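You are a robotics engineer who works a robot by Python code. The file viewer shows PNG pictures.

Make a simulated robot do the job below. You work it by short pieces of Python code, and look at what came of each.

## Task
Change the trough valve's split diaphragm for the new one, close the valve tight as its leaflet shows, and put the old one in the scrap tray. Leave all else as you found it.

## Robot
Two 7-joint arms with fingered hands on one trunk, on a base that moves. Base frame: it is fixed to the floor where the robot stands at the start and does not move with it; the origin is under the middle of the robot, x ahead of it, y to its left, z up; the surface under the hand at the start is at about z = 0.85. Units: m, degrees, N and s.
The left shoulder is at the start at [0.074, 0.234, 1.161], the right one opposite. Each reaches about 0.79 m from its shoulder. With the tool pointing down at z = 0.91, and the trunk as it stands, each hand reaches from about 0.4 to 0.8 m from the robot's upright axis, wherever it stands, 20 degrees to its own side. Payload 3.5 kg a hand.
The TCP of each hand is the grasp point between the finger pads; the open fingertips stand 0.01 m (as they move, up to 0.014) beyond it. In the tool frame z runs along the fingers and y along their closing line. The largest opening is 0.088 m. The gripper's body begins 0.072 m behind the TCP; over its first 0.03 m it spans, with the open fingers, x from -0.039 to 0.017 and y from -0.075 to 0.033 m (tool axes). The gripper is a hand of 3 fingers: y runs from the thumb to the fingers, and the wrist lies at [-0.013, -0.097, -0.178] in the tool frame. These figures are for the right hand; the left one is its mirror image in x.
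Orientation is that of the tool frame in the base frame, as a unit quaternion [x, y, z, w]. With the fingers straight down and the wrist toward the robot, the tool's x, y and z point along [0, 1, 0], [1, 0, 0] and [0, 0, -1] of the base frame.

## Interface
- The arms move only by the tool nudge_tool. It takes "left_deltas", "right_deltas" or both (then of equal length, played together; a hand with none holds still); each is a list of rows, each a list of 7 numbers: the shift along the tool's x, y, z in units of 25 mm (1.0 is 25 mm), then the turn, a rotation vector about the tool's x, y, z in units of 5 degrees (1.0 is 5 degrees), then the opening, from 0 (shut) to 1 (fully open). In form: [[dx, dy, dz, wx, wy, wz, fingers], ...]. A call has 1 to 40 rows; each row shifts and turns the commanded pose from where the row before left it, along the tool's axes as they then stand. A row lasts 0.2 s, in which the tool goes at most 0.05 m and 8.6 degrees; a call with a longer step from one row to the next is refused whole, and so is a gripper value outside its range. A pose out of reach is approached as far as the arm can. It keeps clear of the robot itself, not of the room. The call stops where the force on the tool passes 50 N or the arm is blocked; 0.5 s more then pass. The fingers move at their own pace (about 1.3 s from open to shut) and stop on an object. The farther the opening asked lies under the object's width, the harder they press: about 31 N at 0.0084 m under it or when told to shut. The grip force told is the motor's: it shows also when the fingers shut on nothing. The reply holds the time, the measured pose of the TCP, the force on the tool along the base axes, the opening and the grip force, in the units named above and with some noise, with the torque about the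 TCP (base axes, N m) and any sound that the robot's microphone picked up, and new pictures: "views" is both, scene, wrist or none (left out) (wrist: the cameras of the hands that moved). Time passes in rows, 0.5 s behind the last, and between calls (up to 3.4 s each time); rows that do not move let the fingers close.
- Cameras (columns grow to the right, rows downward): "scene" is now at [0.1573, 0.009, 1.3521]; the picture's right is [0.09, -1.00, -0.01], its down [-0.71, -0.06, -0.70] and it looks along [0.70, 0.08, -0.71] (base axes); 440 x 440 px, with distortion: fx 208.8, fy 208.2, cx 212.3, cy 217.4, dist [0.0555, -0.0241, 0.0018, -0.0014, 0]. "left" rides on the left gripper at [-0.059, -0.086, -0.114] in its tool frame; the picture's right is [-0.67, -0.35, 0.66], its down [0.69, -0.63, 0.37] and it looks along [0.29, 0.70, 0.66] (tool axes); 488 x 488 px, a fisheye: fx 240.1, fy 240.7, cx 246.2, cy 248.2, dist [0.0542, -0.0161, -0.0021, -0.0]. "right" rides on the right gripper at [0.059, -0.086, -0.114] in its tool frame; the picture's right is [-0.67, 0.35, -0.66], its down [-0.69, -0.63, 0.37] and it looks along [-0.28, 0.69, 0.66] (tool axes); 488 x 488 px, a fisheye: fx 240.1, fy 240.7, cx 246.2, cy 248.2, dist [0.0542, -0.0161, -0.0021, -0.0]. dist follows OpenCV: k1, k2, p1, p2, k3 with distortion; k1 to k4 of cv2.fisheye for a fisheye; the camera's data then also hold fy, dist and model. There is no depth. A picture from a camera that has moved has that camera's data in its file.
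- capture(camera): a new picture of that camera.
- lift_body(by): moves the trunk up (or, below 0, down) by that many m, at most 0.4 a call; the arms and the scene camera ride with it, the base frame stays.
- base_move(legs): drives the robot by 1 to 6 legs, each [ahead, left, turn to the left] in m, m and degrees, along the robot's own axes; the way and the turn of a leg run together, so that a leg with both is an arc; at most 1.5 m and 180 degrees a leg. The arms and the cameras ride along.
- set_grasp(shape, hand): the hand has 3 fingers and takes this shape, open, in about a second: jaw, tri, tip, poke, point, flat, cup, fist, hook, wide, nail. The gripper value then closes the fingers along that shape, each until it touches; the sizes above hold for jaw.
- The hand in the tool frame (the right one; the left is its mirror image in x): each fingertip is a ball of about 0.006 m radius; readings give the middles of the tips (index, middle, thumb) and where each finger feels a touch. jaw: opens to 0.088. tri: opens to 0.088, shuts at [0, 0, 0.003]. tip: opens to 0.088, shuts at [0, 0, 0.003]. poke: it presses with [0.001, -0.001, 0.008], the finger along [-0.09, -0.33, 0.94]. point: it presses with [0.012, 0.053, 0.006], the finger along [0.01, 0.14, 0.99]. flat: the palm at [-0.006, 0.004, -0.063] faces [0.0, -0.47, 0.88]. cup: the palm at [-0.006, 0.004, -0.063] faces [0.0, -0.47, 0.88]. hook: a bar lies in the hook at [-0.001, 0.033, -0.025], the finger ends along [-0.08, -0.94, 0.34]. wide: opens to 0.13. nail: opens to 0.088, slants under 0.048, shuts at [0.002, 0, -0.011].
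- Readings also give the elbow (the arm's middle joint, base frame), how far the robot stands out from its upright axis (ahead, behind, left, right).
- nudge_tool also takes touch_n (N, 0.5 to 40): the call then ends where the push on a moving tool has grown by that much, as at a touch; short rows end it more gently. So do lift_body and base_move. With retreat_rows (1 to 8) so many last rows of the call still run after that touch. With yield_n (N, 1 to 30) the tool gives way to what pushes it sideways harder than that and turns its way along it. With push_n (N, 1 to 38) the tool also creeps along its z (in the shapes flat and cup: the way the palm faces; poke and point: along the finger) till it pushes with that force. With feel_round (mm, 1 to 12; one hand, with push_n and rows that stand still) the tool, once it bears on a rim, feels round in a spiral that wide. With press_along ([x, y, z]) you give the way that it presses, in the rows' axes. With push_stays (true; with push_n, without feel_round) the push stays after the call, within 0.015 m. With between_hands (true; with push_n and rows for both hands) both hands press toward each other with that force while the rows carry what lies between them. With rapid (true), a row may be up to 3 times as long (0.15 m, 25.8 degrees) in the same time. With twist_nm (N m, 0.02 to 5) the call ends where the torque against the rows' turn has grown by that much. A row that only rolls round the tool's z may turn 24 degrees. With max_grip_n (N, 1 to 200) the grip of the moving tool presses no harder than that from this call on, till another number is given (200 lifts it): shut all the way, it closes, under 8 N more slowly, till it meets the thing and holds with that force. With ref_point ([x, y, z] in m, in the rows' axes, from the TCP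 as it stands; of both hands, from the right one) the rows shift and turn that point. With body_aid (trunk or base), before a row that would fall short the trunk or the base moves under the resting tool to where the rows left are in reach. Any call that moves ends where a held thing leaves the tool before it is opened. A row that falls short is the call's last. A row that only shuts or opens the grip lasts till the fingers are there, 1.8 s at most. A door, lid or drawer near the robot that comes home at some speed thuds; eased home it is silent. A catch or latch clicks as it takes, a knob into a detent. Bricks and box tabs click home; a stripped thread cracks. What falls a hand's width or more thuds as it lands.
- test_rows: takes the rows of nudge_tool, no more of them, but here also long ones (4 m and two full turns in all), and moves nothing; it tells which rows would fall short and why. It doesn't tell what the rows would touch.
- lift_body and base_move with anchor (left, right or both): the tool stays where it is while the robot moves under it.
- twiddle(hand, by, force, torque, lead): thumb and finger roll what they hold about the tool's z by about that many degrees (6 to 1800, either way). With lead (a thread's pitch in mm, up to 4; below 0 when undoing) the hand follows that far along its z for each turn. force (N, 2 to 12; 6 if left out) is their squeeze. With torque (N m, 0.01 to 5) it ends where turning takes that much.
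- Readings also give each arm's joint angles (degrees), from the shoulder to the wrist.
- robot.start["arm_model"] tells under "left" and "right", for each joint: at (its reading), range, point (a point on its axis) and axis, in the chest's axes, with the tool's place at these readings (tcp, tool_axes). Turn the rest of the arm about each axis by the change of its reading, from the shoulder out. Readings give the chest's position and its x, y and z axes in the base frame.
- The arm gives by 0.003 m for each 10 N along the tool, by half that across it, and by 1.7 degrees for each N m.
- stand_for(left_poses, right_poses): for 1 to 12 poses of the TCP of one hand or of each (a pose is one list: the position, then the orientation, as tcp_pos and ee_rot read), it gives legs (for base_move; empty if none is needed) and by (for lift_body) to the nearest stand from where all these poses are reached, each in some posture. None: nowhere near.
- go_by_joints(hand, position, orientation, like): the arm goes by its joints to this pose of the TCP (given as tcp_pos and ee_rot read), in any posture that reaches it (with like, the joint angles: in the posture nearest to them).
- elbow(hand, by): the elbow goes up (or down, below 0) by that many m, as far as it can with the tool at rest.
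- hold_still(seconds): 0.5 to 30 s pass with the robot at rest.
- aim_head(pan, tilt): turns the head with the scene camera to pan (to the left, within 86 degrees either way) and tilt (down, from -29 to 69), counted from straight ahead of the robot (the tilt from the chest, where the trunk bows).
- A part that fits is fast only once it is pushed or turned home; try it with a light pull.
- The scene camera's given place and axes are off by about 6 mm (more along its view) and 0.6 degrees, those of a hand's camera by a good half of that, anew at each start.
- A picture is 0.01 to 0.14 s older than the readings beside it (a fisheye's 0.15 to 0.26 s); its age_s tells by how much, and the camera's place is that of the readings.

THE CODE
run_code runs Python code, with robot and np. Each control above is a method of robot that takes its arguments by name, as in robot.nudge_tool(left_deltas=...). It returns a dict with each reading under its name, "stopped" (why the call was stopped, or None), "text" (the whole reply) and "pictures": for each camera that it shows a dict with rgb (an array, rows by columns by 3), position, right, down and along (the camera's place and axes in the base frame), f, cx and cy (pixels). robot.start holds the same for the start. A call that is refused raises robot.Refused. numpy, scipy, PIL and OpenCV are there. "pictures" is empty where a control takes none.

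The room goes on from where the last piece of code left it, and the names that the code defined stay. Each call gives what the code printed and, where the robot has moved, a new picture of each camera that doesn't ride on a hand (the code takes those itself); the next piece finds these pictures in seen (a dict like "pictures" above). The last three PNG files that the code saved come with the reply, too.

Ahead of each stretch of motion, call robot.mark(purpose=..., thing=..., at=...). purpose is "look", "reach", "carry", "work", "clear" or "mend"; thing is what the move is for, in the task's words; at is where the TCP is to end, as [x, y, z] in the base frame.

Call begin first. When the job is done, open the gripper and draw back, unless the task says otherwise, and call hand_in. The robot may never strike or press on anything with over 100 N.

Request:
begin()

```text
The code runs in /workdir/runs/start0.
time_s: 0.0
left_tcp_pos: [0.4389, 0.1788, 1.122]
left_ee_rot: [0.707, 0.707, -0.001, 0.0]
left_contact_force: [0.2, 0.1, 0.1]
left_moment: [-0.01, -0.01, 0.02]
left_finger_gap: 0.0876
left_gripper_force: 0.1
left_shape: jaw
left_fingertips: [[-0.005, 0.0492, 0.0021], [0.0088, 0.0505, 0.0027], [-0.0006, -0.0499, 0.0016]]
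left_joint angles: [94.1, 75.9, -52.0, 129.8, 116.6, -112.7, 112.2]
left_elbow: [0.2594, 0.4604, 1.2376]
right_tcp_pos: [0.446, -0.1393, 1.1501]
right_ee_rot: [0.708, 0.707, 0.0, -0.001]
right_contact_force: [-0.9, 0.2, 0.2]
right_moment: [-0.03, -0.02, 0.0]
right_finger_gap: 0.0875
right_gripper_force: 0.1
right_shape: jaw
right_fingertips: [[0.005, 0.0497, 0.0025], [-0.0092, 0.0502, 0.003], [-0.0001, -0.0499, 0.0017]]
right_joint angles: [109.6, 70.9, -64.7, 123.9, -131.7, 109.5, -136.9]
right_elbow: [0.2741, -0.4261, 1.2788]
trunk travel left (down, up): [-0.225, 0.23]
robot x, y, heading: [-0.0016, 0.0, -0.2]
stands out: [0.51, 0.23, 0.525, 0.488]
chest position: [0.0151, 0.0003, 1.1477]
chest axes: [[0.9898, 0.0, -0.1427], [0.0, 1.0, -0.0002], [0.1427, 0.0002, 0.9898]]
head pan, tilt: [5.5, 37.2]
at 0 s; pictures: scene
```

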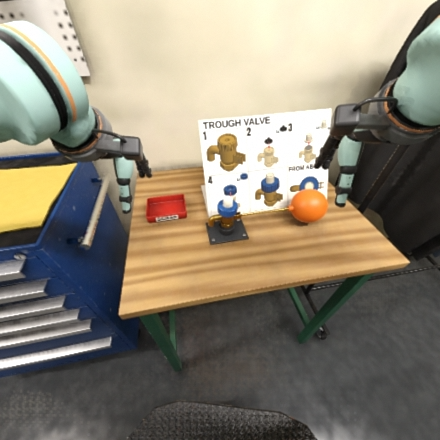

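```python
from PIL import Image
import cv2, json
print(robot.start.keys())
def save(p,name,scale=2,crop=None):
    im=Image.fromarray(p['rgb'])
    if crop: im=im.crop(crop)
    im=im.resize((int(im.width*scale),int(im.height*scale)),Image.LANCZOS)
    im.save(name)
pics={}
for c in ['scene','left','right']:
    r=robot.capture(camera=c)
    print(r.keys())
    p=r['pictures'][c] if 'pictures' in r else r
    pics[c]=p
    print({k:v for k,v in p.items() if k!='rgb'})
save(pics['scene'],'s.png',5,(130,90,350,270))
save(pics['left'],'l.png')
save(pics['right'],'r.png')
print(robot.start['arm_model'])
```

```text
dict_keys(['stopped', 'text', 'time_s', 'left_tcp_pos', 'left_ee_rot', 'left_contact_force', 'left_moment', 'left_finger_gap', 'left_gripper_force', 'left_shape', 'left_fingertips', 'left_joint angles', 'left_elbow', 'right_tcp_pos', 'right_ee_rot', 'right_contact_force', 'right_moment', 'right_finger_gap', 'right_gripper_force', 'right_shape', 'right_fingertips', 'right_joint angles', 'right_elbow', 'trunk travel left (down, up)', 'robot x, y, heading', 'stands out', 'chest position', 'chest axes', 'head pan, tilt', 'pictures', 'arm_model'])
dict_keys(['stopped', 'text', 'taken', 'pictures'])
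{'position': array([0.1573, 0.009 , 1.3521]), 'right': array([ 0.0941, -0.9955, -0.0134]), 'down': array([-0.7088, -0.0576, -0.7031]), 'along': array([ 0.6991,  0.0757, -0.711 ]), 'f': 208.8, 'cx': 212.3, 'cy': 217.4, 'fy': 208.2, 'dist': array([ 0.0555, -0.0241,  0.0018, -0.0014,  0.    ]), 'model': 'radial', 'age_s': 0.027}
dict_keys(['stopped', 'text', 'taken', 'pictures'])
{'position': array([0.3511, 0.1174, 1.2363]), 'right': array([-0.3504, -0.6697, -0.6547]), 'down': array([-0.6293,  0.6861, -0.3651]), 'along': array([ 0.6937,  0.284 , -0.6619]), 'f': 240.1, 'cx': 246.2, 'cy': 248.2, 'fy': 240.7, 'dist': array([ 0.0542, -0.0161, -0.0021, -0.    ]), 'model': 'fisheye', 'age_s': 0.253}
dict_keys(['stopped', 'text', 'taken', 'pictures'])
{'position': array([ 0.359 , -0.0803,  1.2645]), 'right': array([ 0.3508, -0.6692,  0.6551]), 'down': array([-0.6285, -0.6868, -0.365 ]), 'along': array([ 0.6941, -0.2837, -0.6615]), 'f': 240.1, 'cx': 246.2, 'cy': 248.2, 'fy': 240.7, 'dist': array([ 0.0542, -0.0161, -0.0021, -0.    ]), 'model': 'fisheye', 'age_s': 0.218}
{'left': {'at': [94.13, 75.94, -52.04, 129.75, 116.58, -112.74, 112.21], 'range': [[-66.0, 170.0], [-23.0, 147.0], [-147.0, 147.0], [2.0, 144.0], [-164.0, 164.0], [-164.0, 164.0], [-172.0, 172.0]], 'point': [[0.0364, 0.1728, 0.0009], [0.0562, 0.2339, 0.0213], [0.1029, 0.3067, 0.0475], [0.2299, 0.4596, 0.1235], [0.2667, 0.3782, 0.1586], [0.2962, 0.1904, 0.1992], [0.3353, 0.1904, 0.1606]], 'axis': [[0.0009, -0.9553, -0.2957], [-0.0749, -0.2949, 0.9526], [-0.5166, -0.8057, -0.29], [0.5837, -0.0835, -0.8077], [-0.1513, 0.9661, -0.2092], [-0.9196, 0.3263, -0.2186], [-0.711, -0.0001, 0.7032]], 'slides': [False, False, False, False, False, False, False], 'tcp': [0.4178, 0.1777, 0.0373], 'tool_axes': [[-0.001, 1.0, -0.0008],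 [0.9895, 0.0011, 0.1447], [0.1447, -0.0007, -0.9895]]}, 'right': {'at': [109.58, 70.94, -64.75, 123.95, -131.68, 109.52, -136.85], 'range': [[-66.0, 170.0], [-23.0, 147.0], [-147.0, 147.0], [2.0, 144.0], [-164.0, 164.0], [-164.0, 164.0], [-172.0, 172.0]], 'point': [[0.0364, -0.1732, 0.0008], [0.0551, -0.2327, 0.0263], [0.1053, -0.2971, 0.065], [0.2382, -0.4269, 0.1688], [0.2731, -0.343, 0.1996], [0.3003, -0.1525, 0.2274], [0.3393, -0.1525, 0.1887]], 'axis': [[-0.0009, -0.9554, 0.2954], [0.3378, -0.2783, -0.8991], [0.5559, -0.7119, 0.4292], [-0.6296, -0.0234, 0.7766], [0.1399, 0.9798, 0.1429], [-0.0617, 0.632, -0.7725], [0.7106, 0.0007, -0.7037]], 'slides': [False, False, False, False, False, False, False], 'tcp': [0.4217, -0.1397, 0.0654], 'tool_axes': [[-0.0007, 1.0, 0.0003], [0.9896, 0.0007, 0.144], [0.144, 0.0004, -0.9896]]}}
at 0 s; pictures: s.png, l.png, r.png
```

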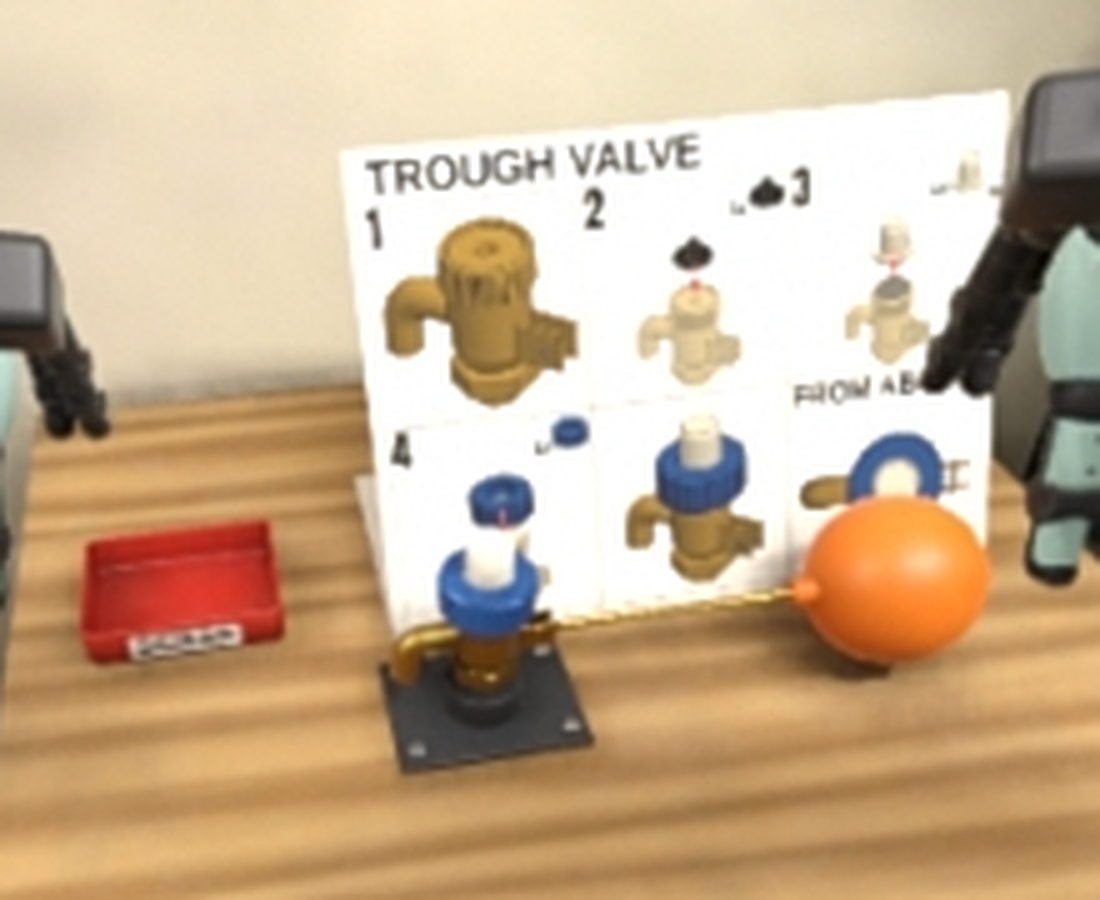

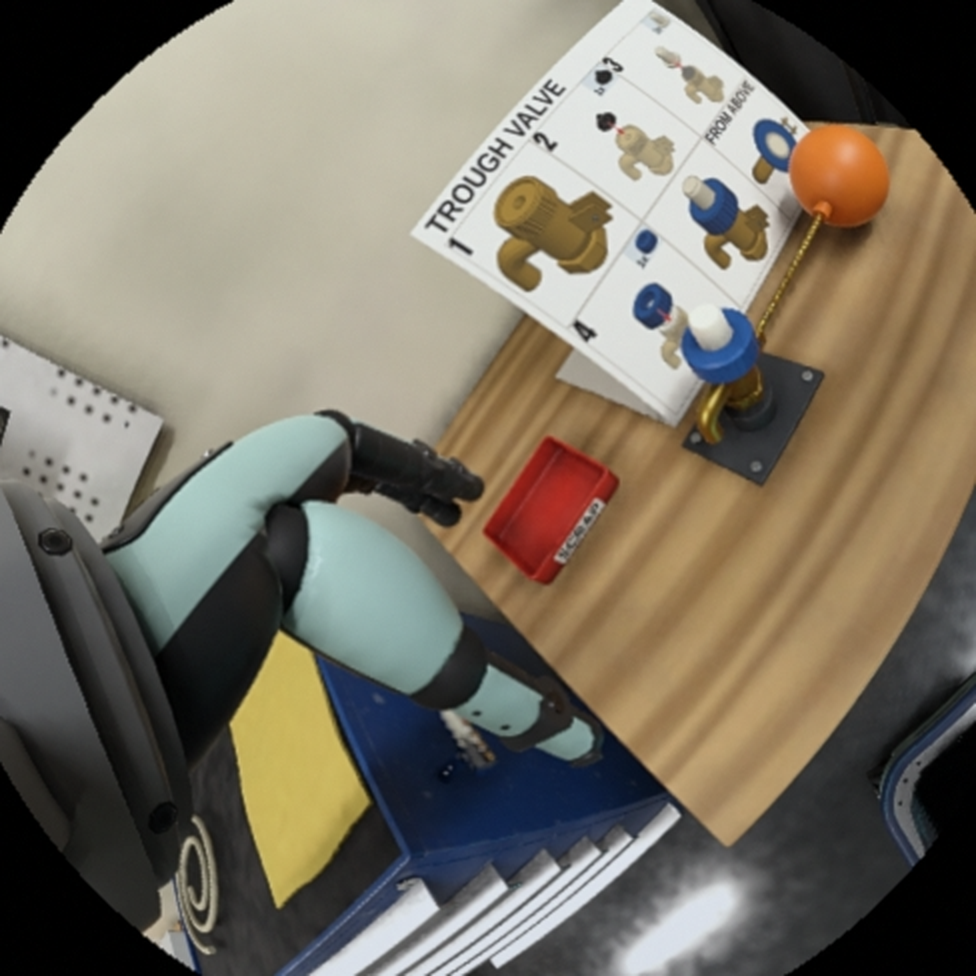

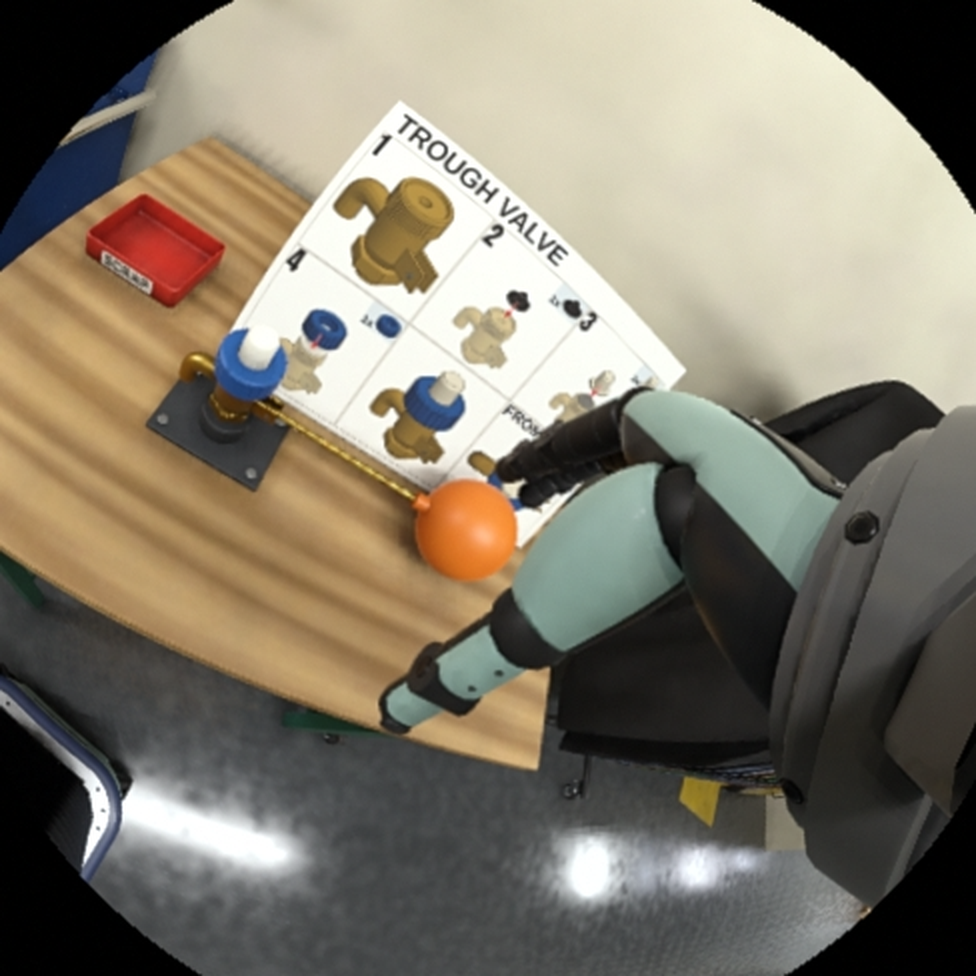

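```python
def cap(c,n=1):
    acc=None
    for i in range(n):
        p=robot.capture(camera=c)['pictures'][c]
        acc=p['rgb'].astype(float) if acc is None else acc+p['rgb']
    p=dict(p); p['rgb']=np.clip(acc/n+0.5,0,255).astype(np.uint8); return p
def Kof(p): return np.array([[p['f'],0,p['cx']],[0,p['fy'],p['cy']],[0,0,1.]])
def Rof(p):
    R=np.array([p['right'],p['down'],p['along']]).T
    u,s,vt=np.linalg.svd(R); return u@vt
def proj(p,X):
    X=np.atleast_2d(np.array(X,float)); Y=(X-p['position'])@Rof(p)
    d=np.array(p['dist'])
    if p['model']=='fisheye':
        r=np.hypot(Y[:,0],Y[:,1])+1e-12; th=np.arctan2(r,Y[:,2])
        td=th*(1+d[0]*th**2+d[1]*th**4+d[2]*th**6+d[3]*th**8)
        x=td*Y[:,0]/r;y=td*Y[:,1]/r
    else:
        x=Y[:,0]/Y[:,2];y=Y[:,1]/Y[:,2];r2=x*x+y*y
        k=1+d[0]*r2+d[1]*r2**2+d[4]*r2**3
        x,y=x*k+2*d[2]*x*y+d[3]*(r2+2*x*x), y*k+d[2]*(r2+2*y*y)+2*d[3]*x*y
    return np.stack([p['f']*x+p['cx'],p['fy']*y+p['cy']],1)
def ray(p,uv):
    pt=np.array(uv,float).reshape(1,1,2)
    d=np.array(p['dist'],float)
    if p['model']=='fisheye':
        x=(uv[0]-p['cx'])/p['f'];y=(uv[1]-p['cy'])/p['fy'];td=np.hypot(x,y)+1e-12;th=td
        for _ in range(30): th=td/(1+d[0]*th**2+d[1]*th**4+d[2]*th**6+d[3]*th**8)
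        v=np.array([np.sin(th)*x/td,np.sin(th)*y/td,np.cos(th)])
    else:
        q=cv2.undistortPoints(pt,Kof(p),d).ravel(); v=np.array([q[0],q[1],1])
    v=Rof(p)@v; return v/np.linalg.norm(v)
def onz(p,uv,z):
    v=ray(p,uv); return p['position']+v*(z-p['position'][2])/v[2]
def tri(obs):
    A=np.zeros((3,3));b=np.zeros(3);L=[]
    for p,uv in obs:
        v=ray(p,uv);M=np.eye(3)-np.outer(v,v);A+=M;b+=M@p['position'];L.append((M,p['position']))
    X=np.linalg.solve(A,b); return X,[round(float(np.linalg.norm(M@(X-o))),4) for M,o in L]
def view(p,target,width,name=None,N=900,up=(0,0,1)):
    # virtual pinhole looking at target; width = metres spanned at target
    t=np.array(target,float);a=t-p['position'];D=np.linalg.norm(a);a/=D
    r=np.cross(a,up);r/=np.linalg.norm(r);d=np.cross(a,r)
    f=N*D/width
    u,v=np.meshgrid(np.arange(N)-N/2,np.arange(N)-N/2)
    X=p['position']+a[None]+(u.reshape(-1,1)*r+v.reshape(-1,1)*d)/f
    m=proj(p,X).astype(np.float32).reshape(N,N,2)
    im=cv2.remap(p['rgb'],m[...,0],m[...,1],cv2.INTER_CUBIC)
    q=dict(rgb=im,position=p['position'],right=r,down=d,along=a,f=f,fy=f,cx=N/2,cy=N/2,dist=np.zeros(5),model='radial')
    if name: Image.fromarray(im).save(name)
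    return q
for c in ['scene','left','right']: pics[c]=cap(c,8)
S,L,Rr=pics['scene'],pics['left'],pics['right']
print('white top',tri([(S,(130+490/5,90+537/5)),(L,(353,159)),(Rr,(131,169))]))
print('screw FL',tri([(S,(130+416/5,90+748/5)),(L,(378,233.5)),(Rr,(81,209.5))]))
print('screw FR',tri([(S,(130+571/5,90+723/5)),(L,(403.5,188)),(Rr,(125.5,236.5))]))
print('float',tri([(S,(130+895/5,90+578/5)),(L,(419.5,87.5)),(Rr,(233,265))]))
print(onz(S,(130+860/5,90+668/5),0.85))
view(S,onz(S,(130+860/5,90+668/5),0.85),0.3,'s.png')
view(L,[0.72,-0.12,0.95],0.55,'l.png',N=1100)
view(Rr,[0.72,-0.12,0.95],0.55,'r.png',N=1100);
```

```text
white top (array([0.5856726 , 0.01733762, 0.99191905]), [0.0056, 0.0055, 0.0028])
screw FL (array([0.54536511, 0.05466116, 0.86274777]), [0.0051, 0.0046, 0.004])
screw FR (array([ 0.57079272, -0.037132  ,  0.8639266 ]), [0.0051, 0.0048, 0.0044])
float (array([ 0.65572977, -0.22573996,  0.91927618]), [0.0062, 0.0041, 0.0063])
[ 0.6466652  -0.22964819  0.85      ]
at 0 s; pictures: s.png, l.png, r.png
```

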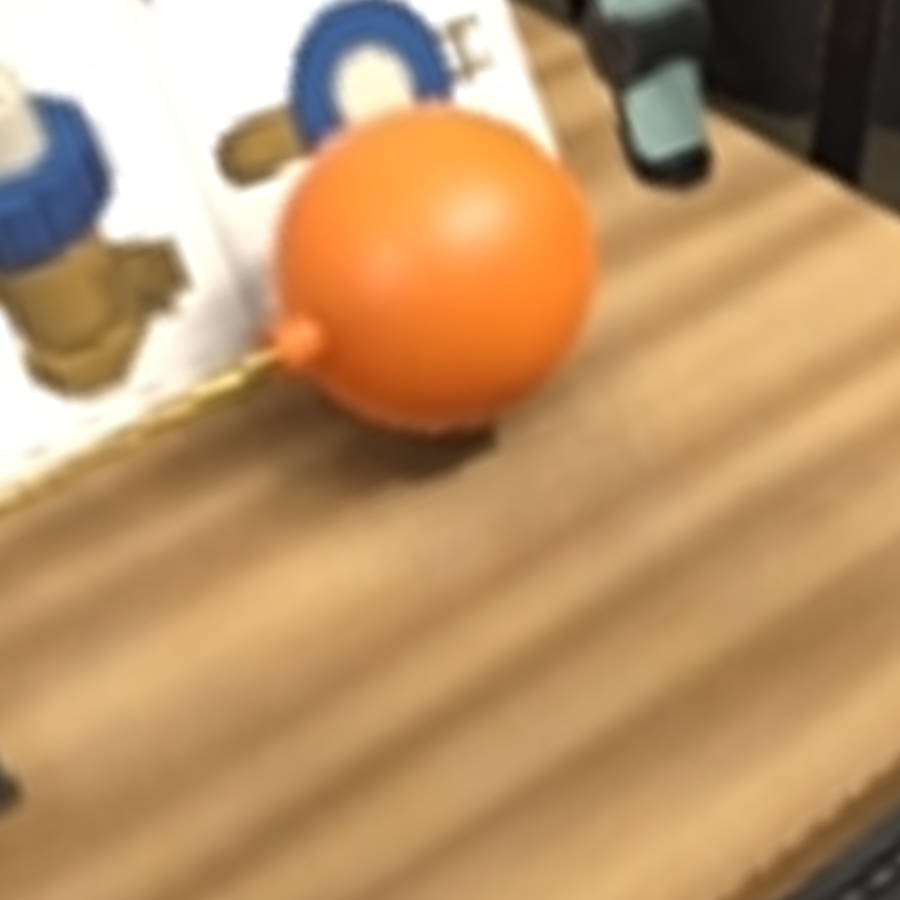

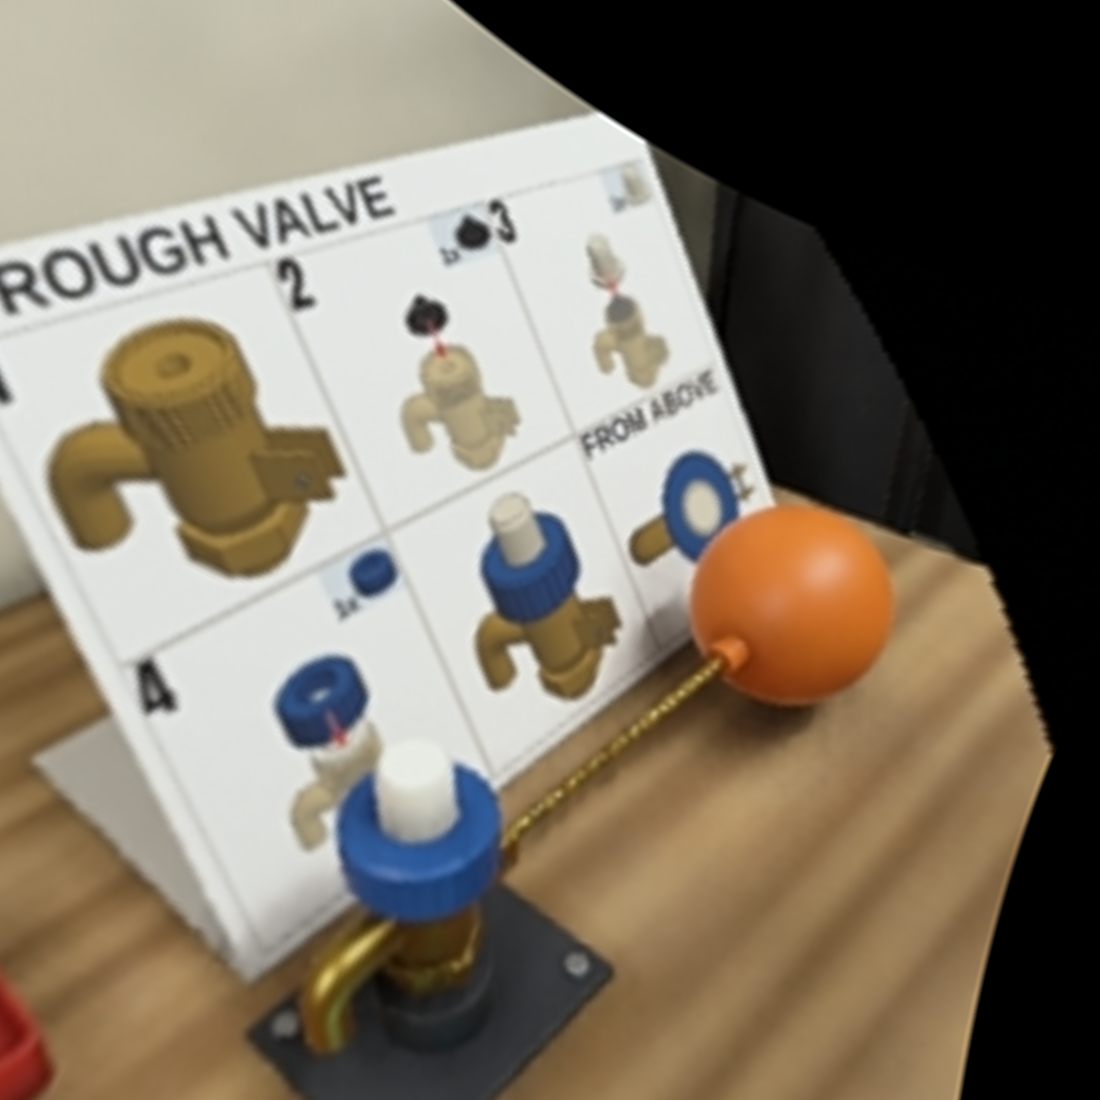

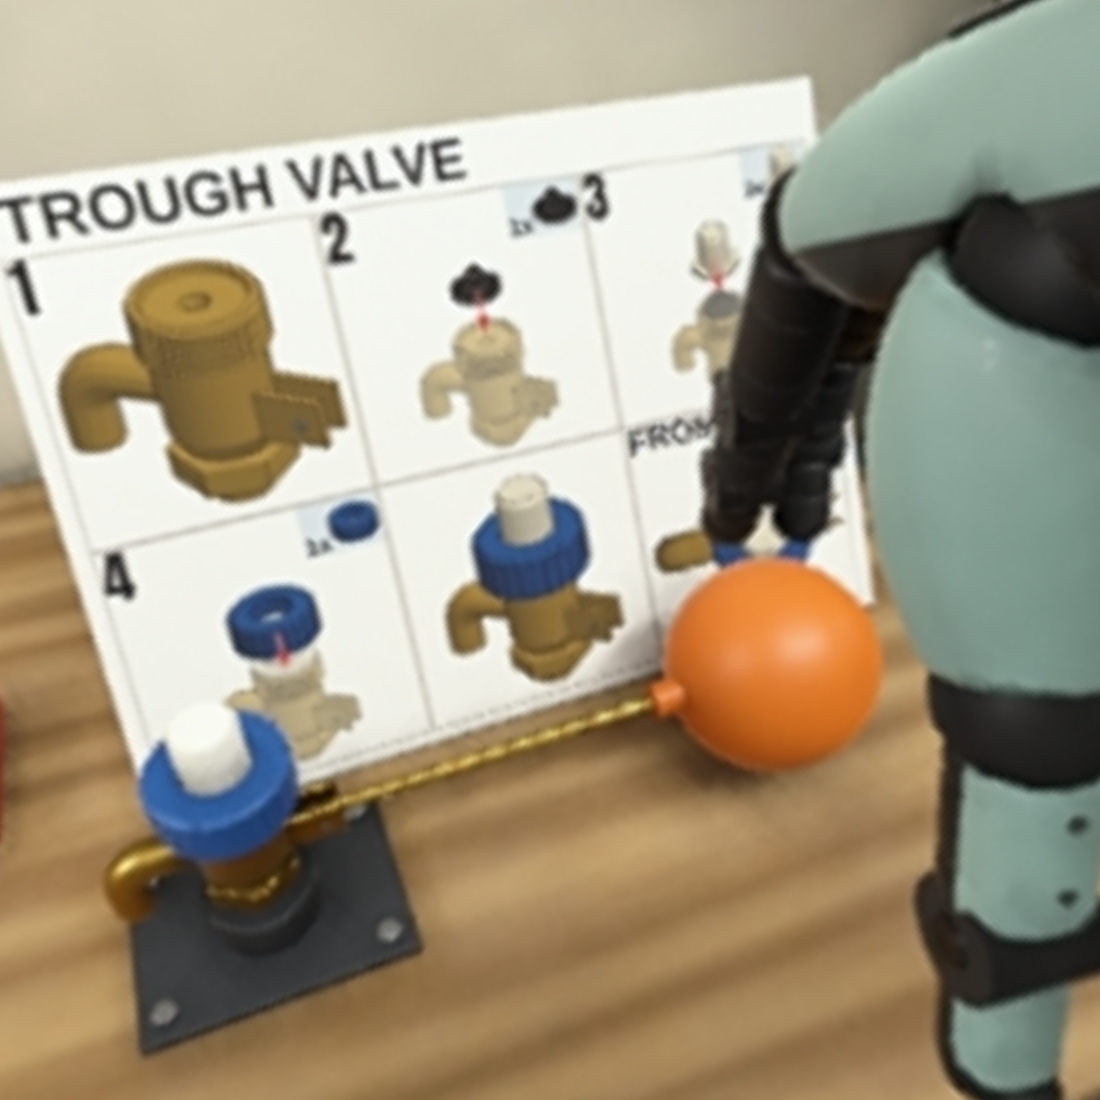

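```python
def ortho(p,z,x0,x1,y0,y1,res,name=None,grid=None):
    xs=np.arange(x1,x0,-res);ys=np.arange(y1,y0,-res)
    Y,X=np.meshgrid(ys,xs)
    P=np.stack([X.ravel(),Y.ravel(),np.full(X.size,z)],1)
    m=proj(p,P).astype(np.float32).reshape(*X.shape,2)
    im=cv2.remap(p['rgb'],m[...,0],m[...,1],cv2.INTER_CUBIC)
    if grid:
        for x in np.arange(np.ceil(x0/grid)*grid,x1,grid):
            r=int(round((x1-x)/res));cv2.line(im,(0,r),(12,r),(0,255,0),1);cv2.putText(im,'%.3f'%x,(14,r+4),0,0.4,(0,255,0),1)
        for y in np.arange(np.ceil(y0/grid)*grid,y1,grid):
            c=int(round((y1-y)/res));cv2.line(im,(c,0),(c,12),(0,255,0),1);cv2.putText(im,'%.3f'%y,(c-15,24),0,0.4,(0,255,0),1)
    if name: Image.fromarray(im).save(name)
    return im
for p,n in [(S,'s.png'),(L,'l.png'),(Rr,'r.png')]: ortho(p,0.855,0.25,1.05,-0.6,0.45,0.001,n,0.1)
```

```text
at 0 s; pictures: s.png, l.png, r.png
```

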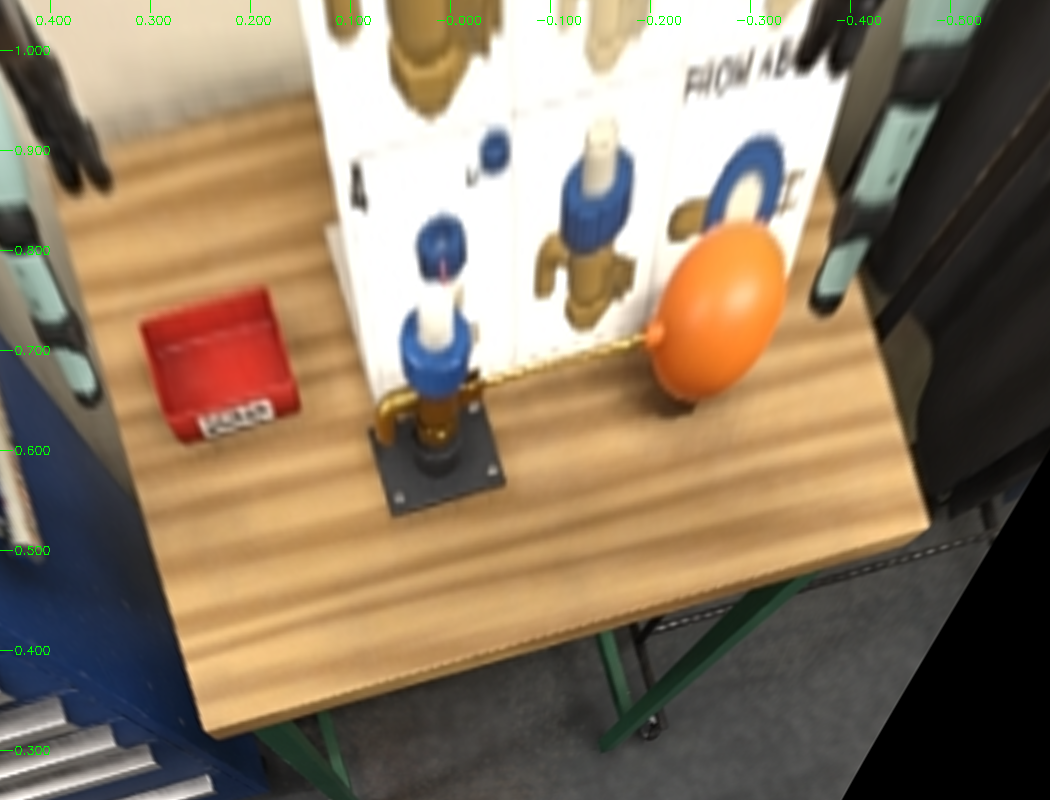

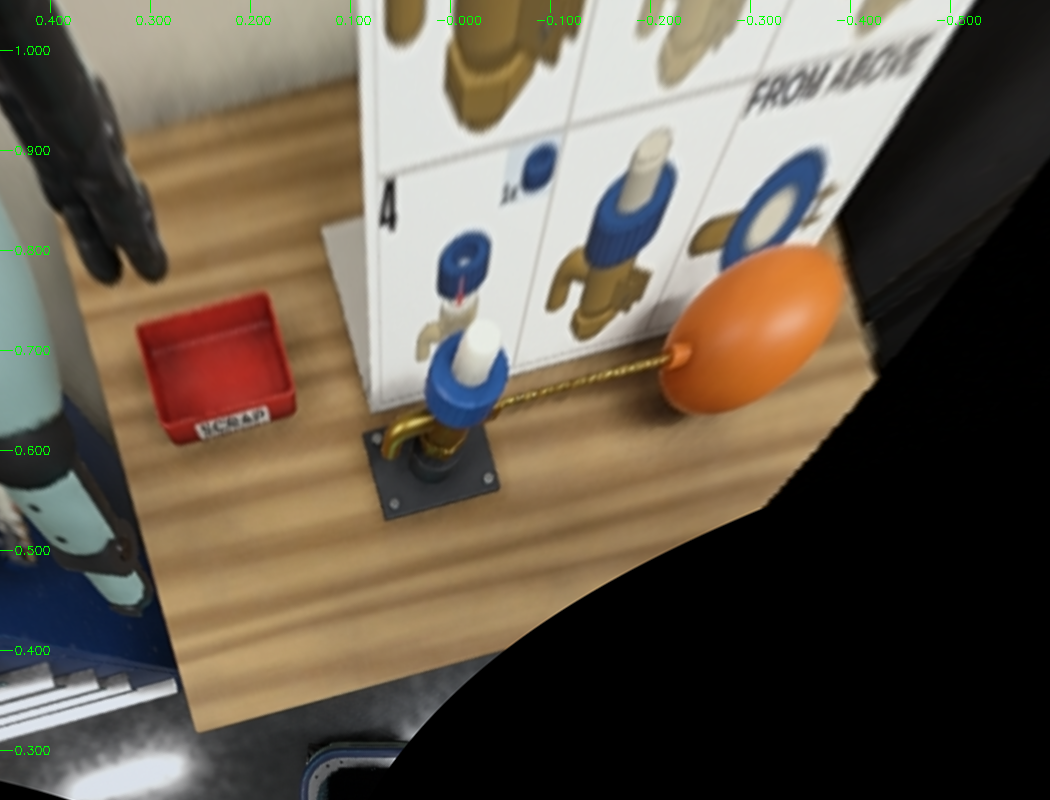

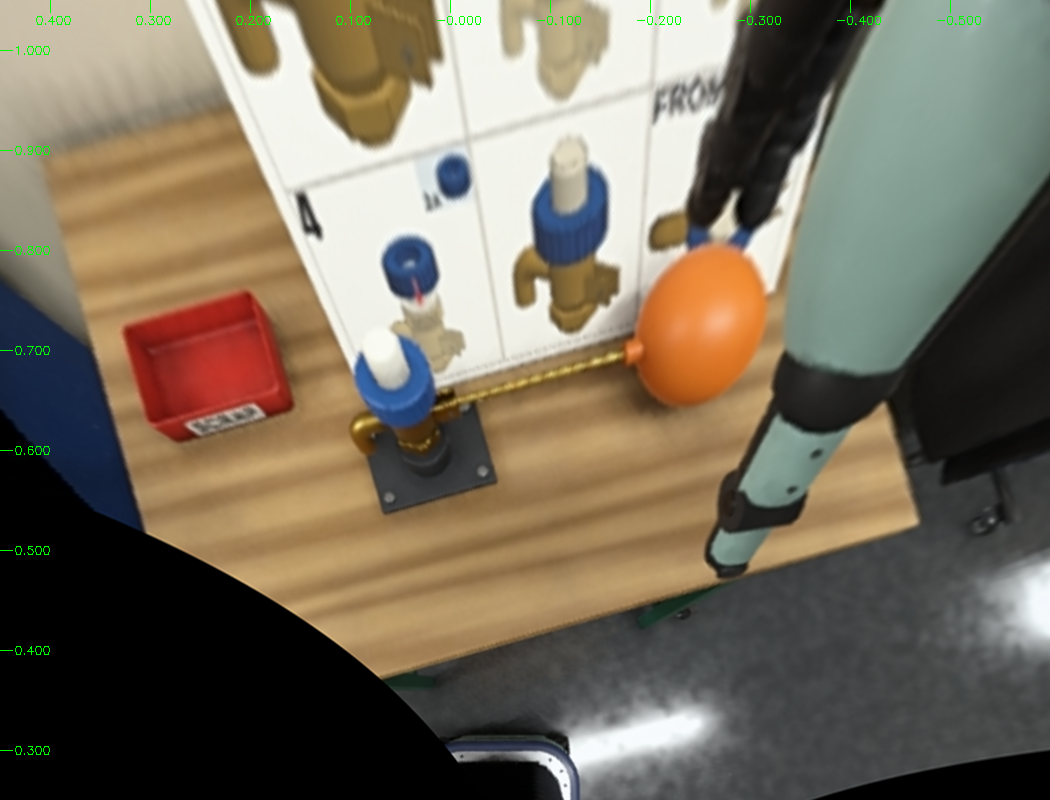

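```python
S=cap('scene',16)
save(S,'s.png',2.5)
a=view(S,[0.645,-0.228,0.86],0.14,None,N=600)['rgb']
b=view(L,[0.645,-0.228,0.86],0.14,None,N=600)['rgb']
c=view(Rr,[0.645,-0.228,0.86],0.14,None,N=600)['rgb']
im=np.hstack([a,b,c]);im=(255*(im/255.)**0.7).astype(np.uint8)
Image.fromarray(im).save('l.png')
print(S['rgb'][219:228,298:311,0]);print(S['rgb'][219:228,298:311,2])
```

```text
[[145 151 154 156 158 161 165 169 173 176 179 182 185]
 [104 127 143 150 150 151 153 156 159 161 162 163 166]
 [ 77  86 103 127 137 138 139 144 147 148 146 148 149]
 [ 73  71  73  78  83  90 100 116 124 127 131 142 146]
 [ 73  72  71  67  66  66  69  75  81  93 120 139 144]
 [ 77  76  74  72  71  70  70  72  74  95 134 148 153]
 [ 97  92  89  87  89  96 102 107 110 127 155 163 167]
 [149 143 138 138 144 159 164 166 167 168 171 173 175]
 [181 179 177 176 178 182 183 183 184 184 183 183 184]]
[[39 33 27 23 21 21 22 22 23 23 23 24 25]
 [25 35 39 36 31 27 25 24 24 23 22 22 23]
 [20 20 26 40 43 38 34 34 32 31 27 27 28]
 [26 22 19 18 17 19 23 33 36 36 36 44 46]
 [28 28 27 21 17 15 14 16 16 23 43 56 59]
 [28 29 29 26 25 22 20 19 18 32 64 70 72]
 [38 36 34 33 33 38 42 46 46 58 80 83 84]
 [76 72 69 68 73 86 90 90 90 89 89 88 89]
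 [96 95 94 94 95 97 98 97 98 98 96 96 96]]
at 0 s; pictures: s.png, l.png
```

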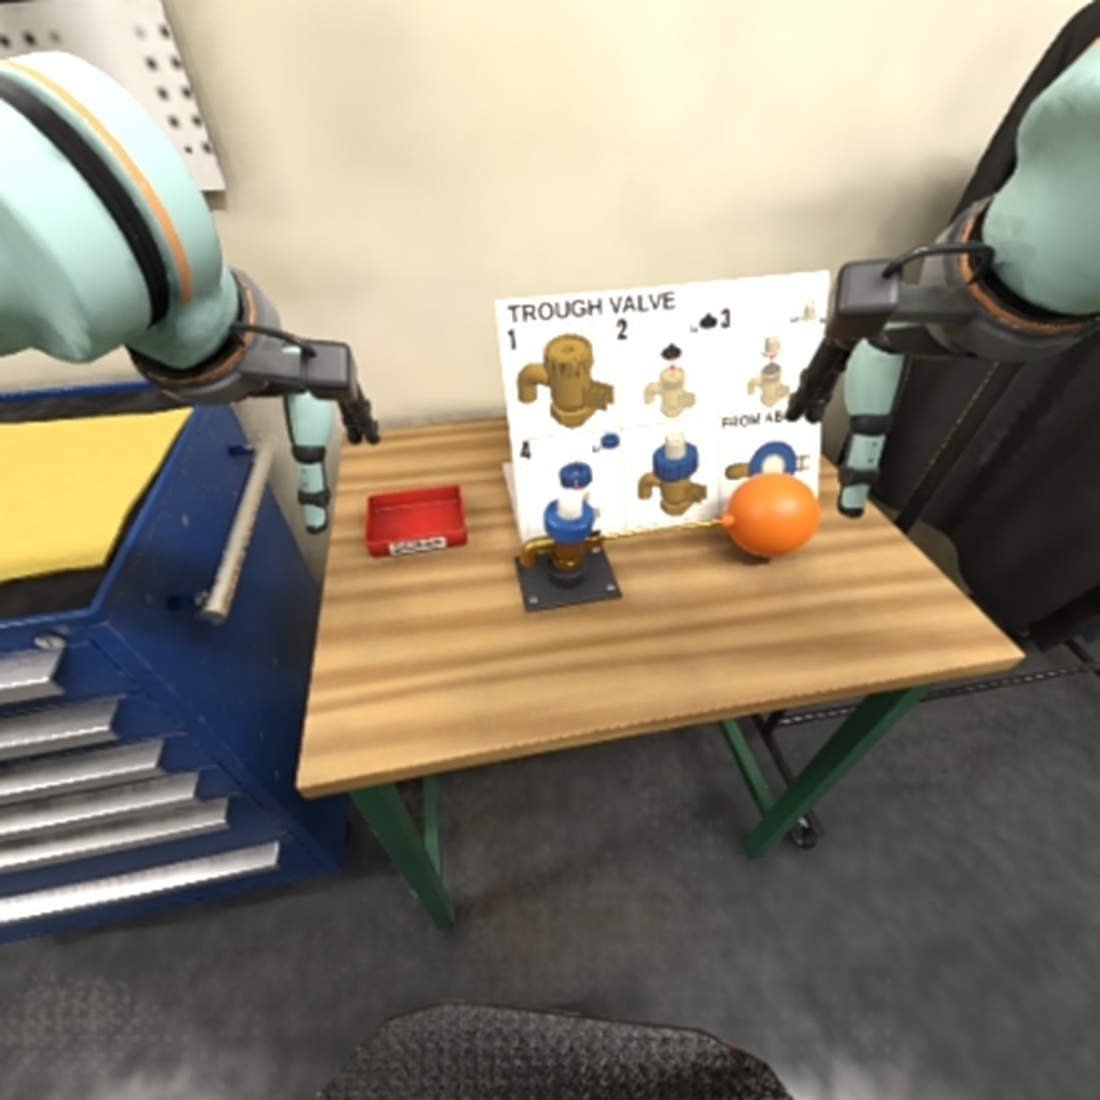

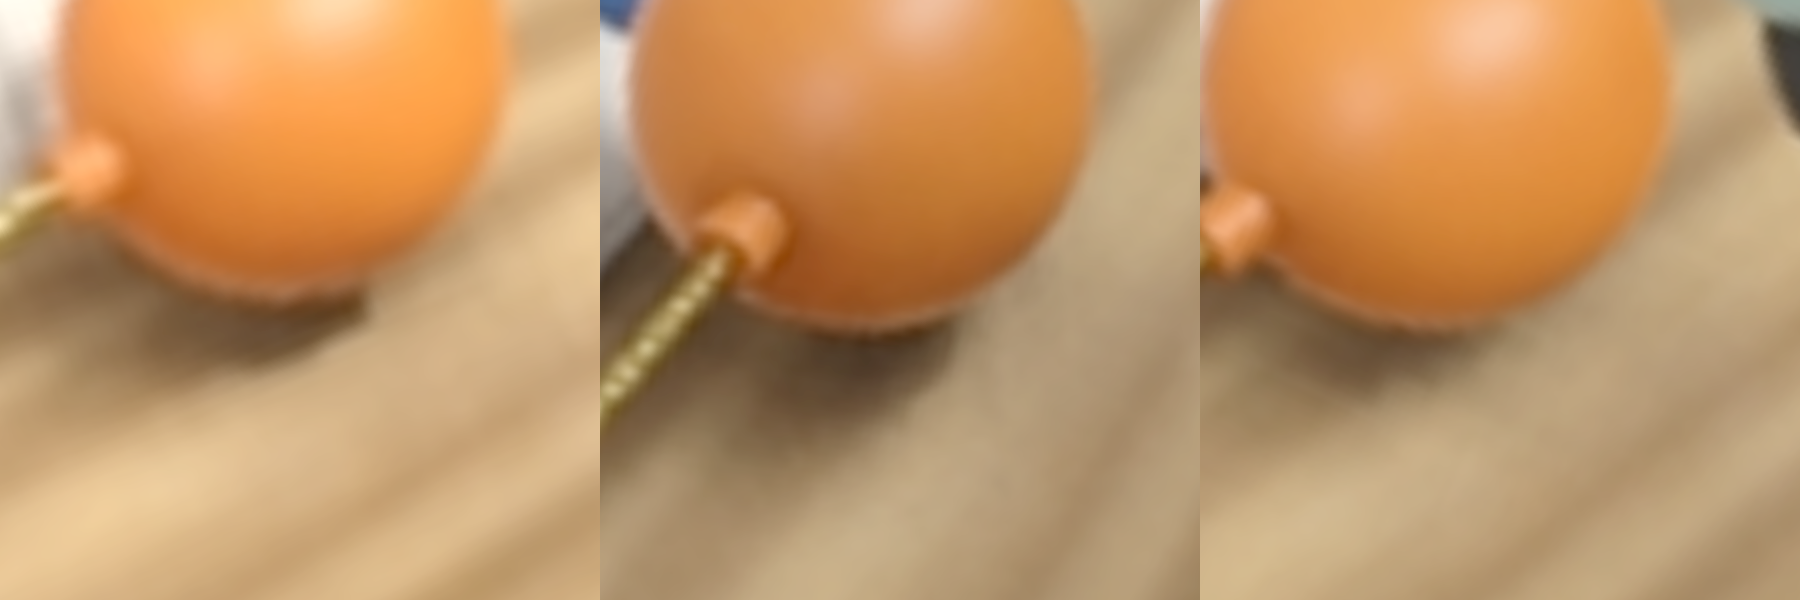

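```python
view(L,L['position']+ray(L,(130,400)),1.3,'l.png',N=1000)
view(Rr,Rr['position']+ray(Rr,(350,380)),1.3,'r.png',N=1000)
view(L,[0.8,0.1,0.87],0.3,'s.png',N=900);
```

```text
at 0 s; pictures: l.png, r.png, s.png
```

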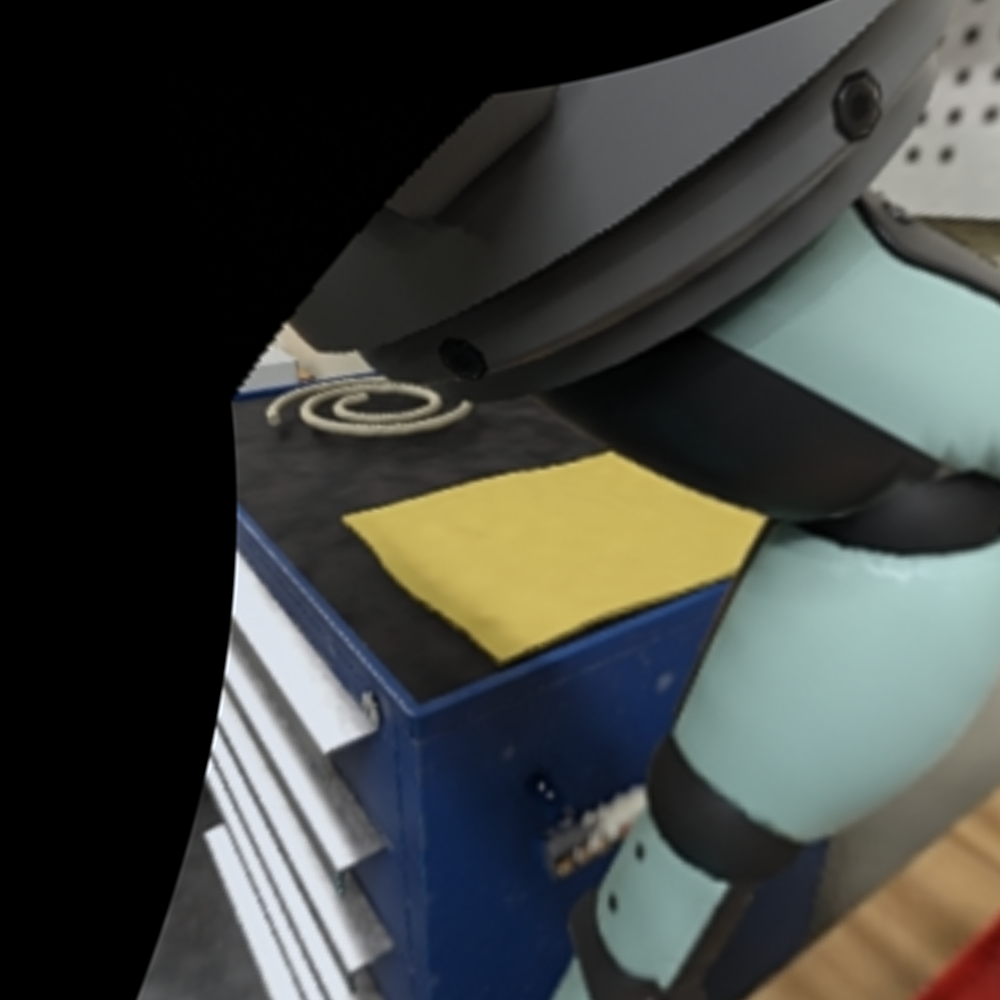

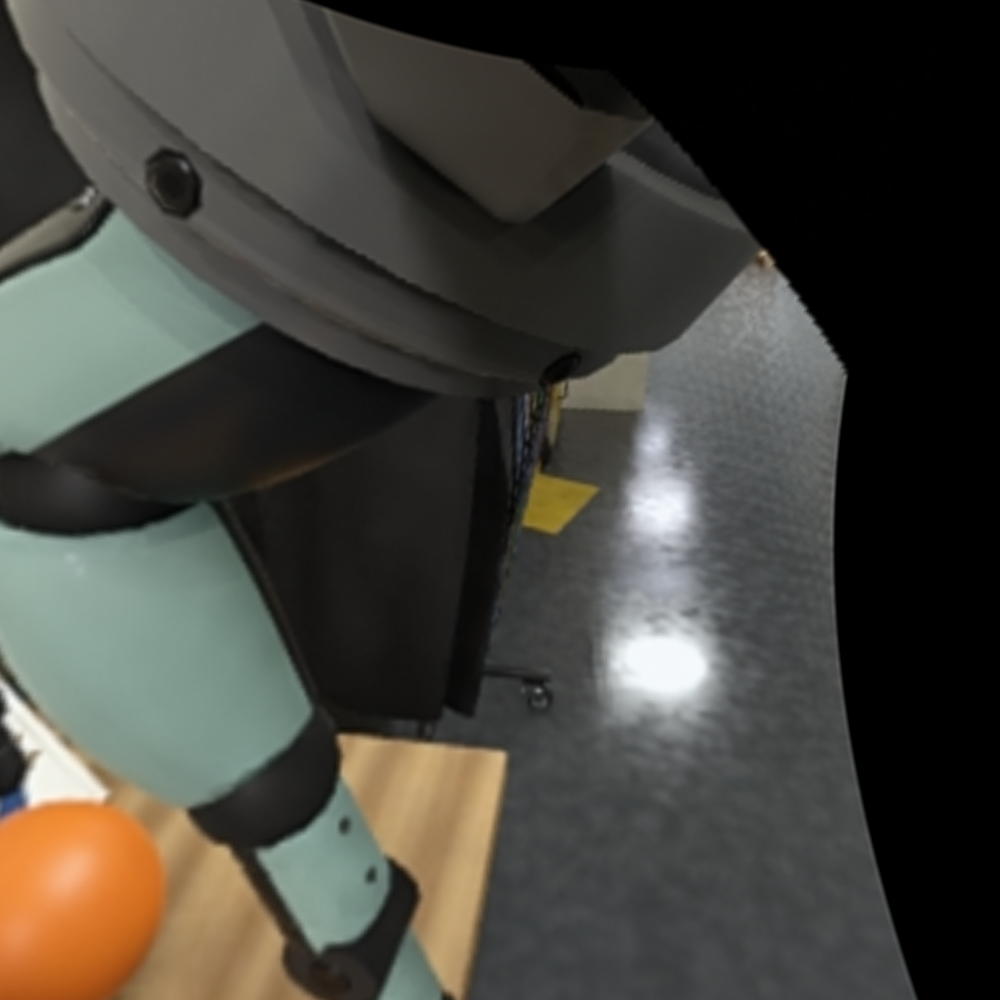

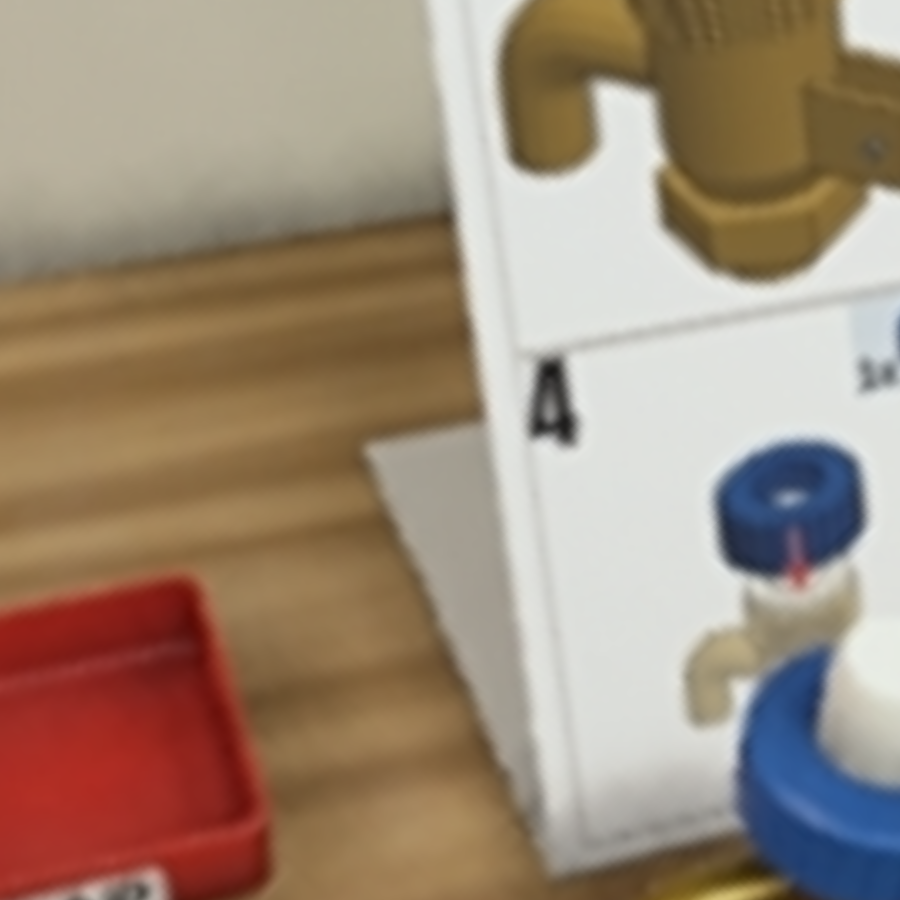

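```python
robot.mark(purpose='look',thing='new diaphragm',at=[0.4389,0.1788,1.122])
r=robot.aim_head(pan=75,tilt=25)
SL=cap('scene',6);save(SL,'s.png',2.5)
```

```text
at 2 s; pictures: scene, s.png
```

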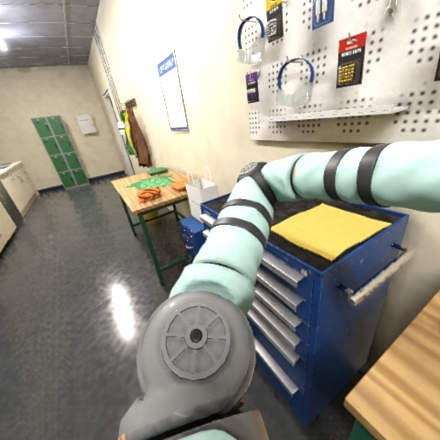

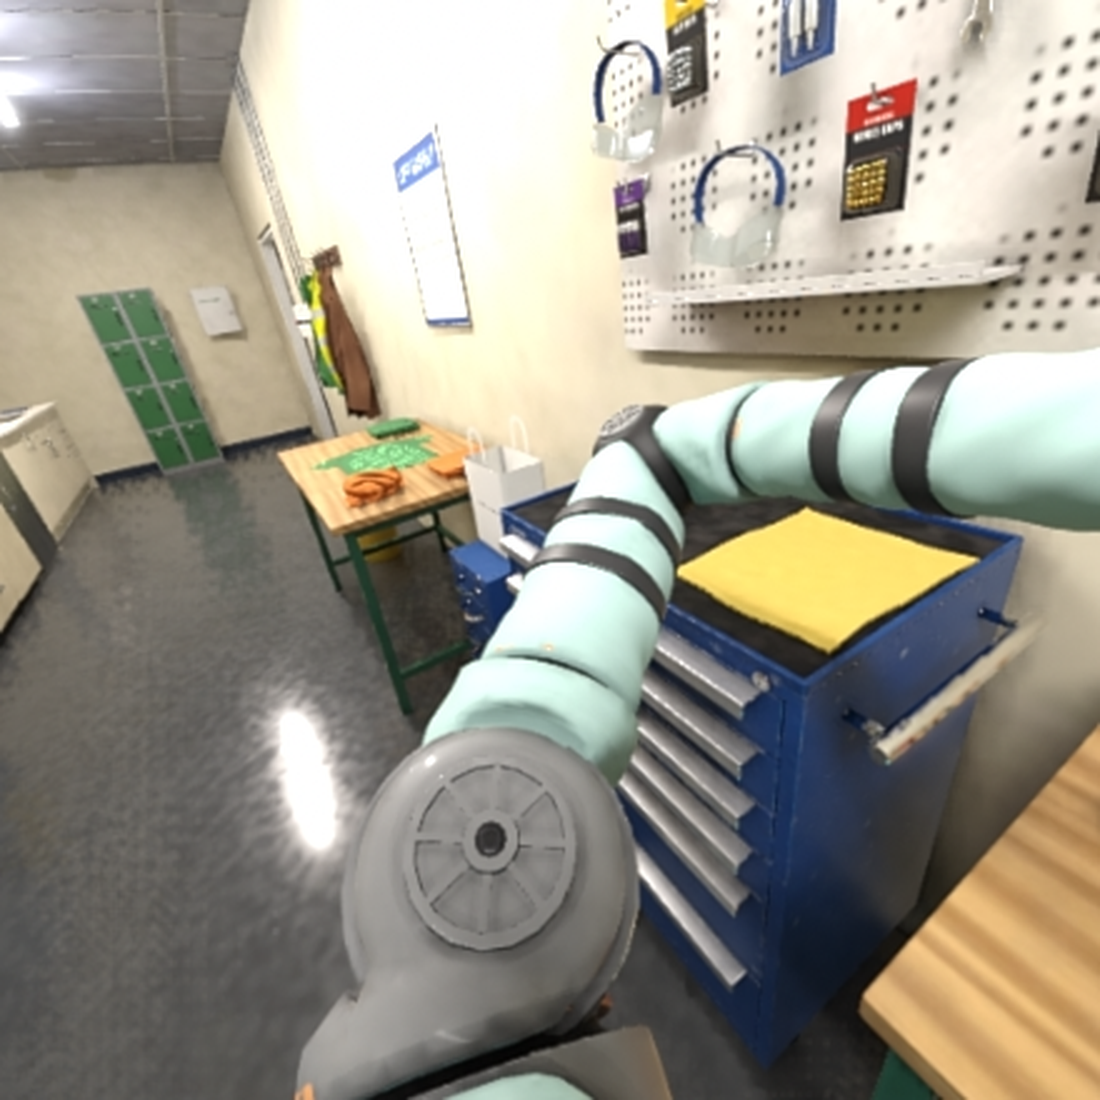

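```python
r=robot.aim_head(pan=-70,tilt=25)
SR=cap('scene',6);save(SR,'s.png',2.5)
```

```text
at 4 s; pictures: scene, s.png
```

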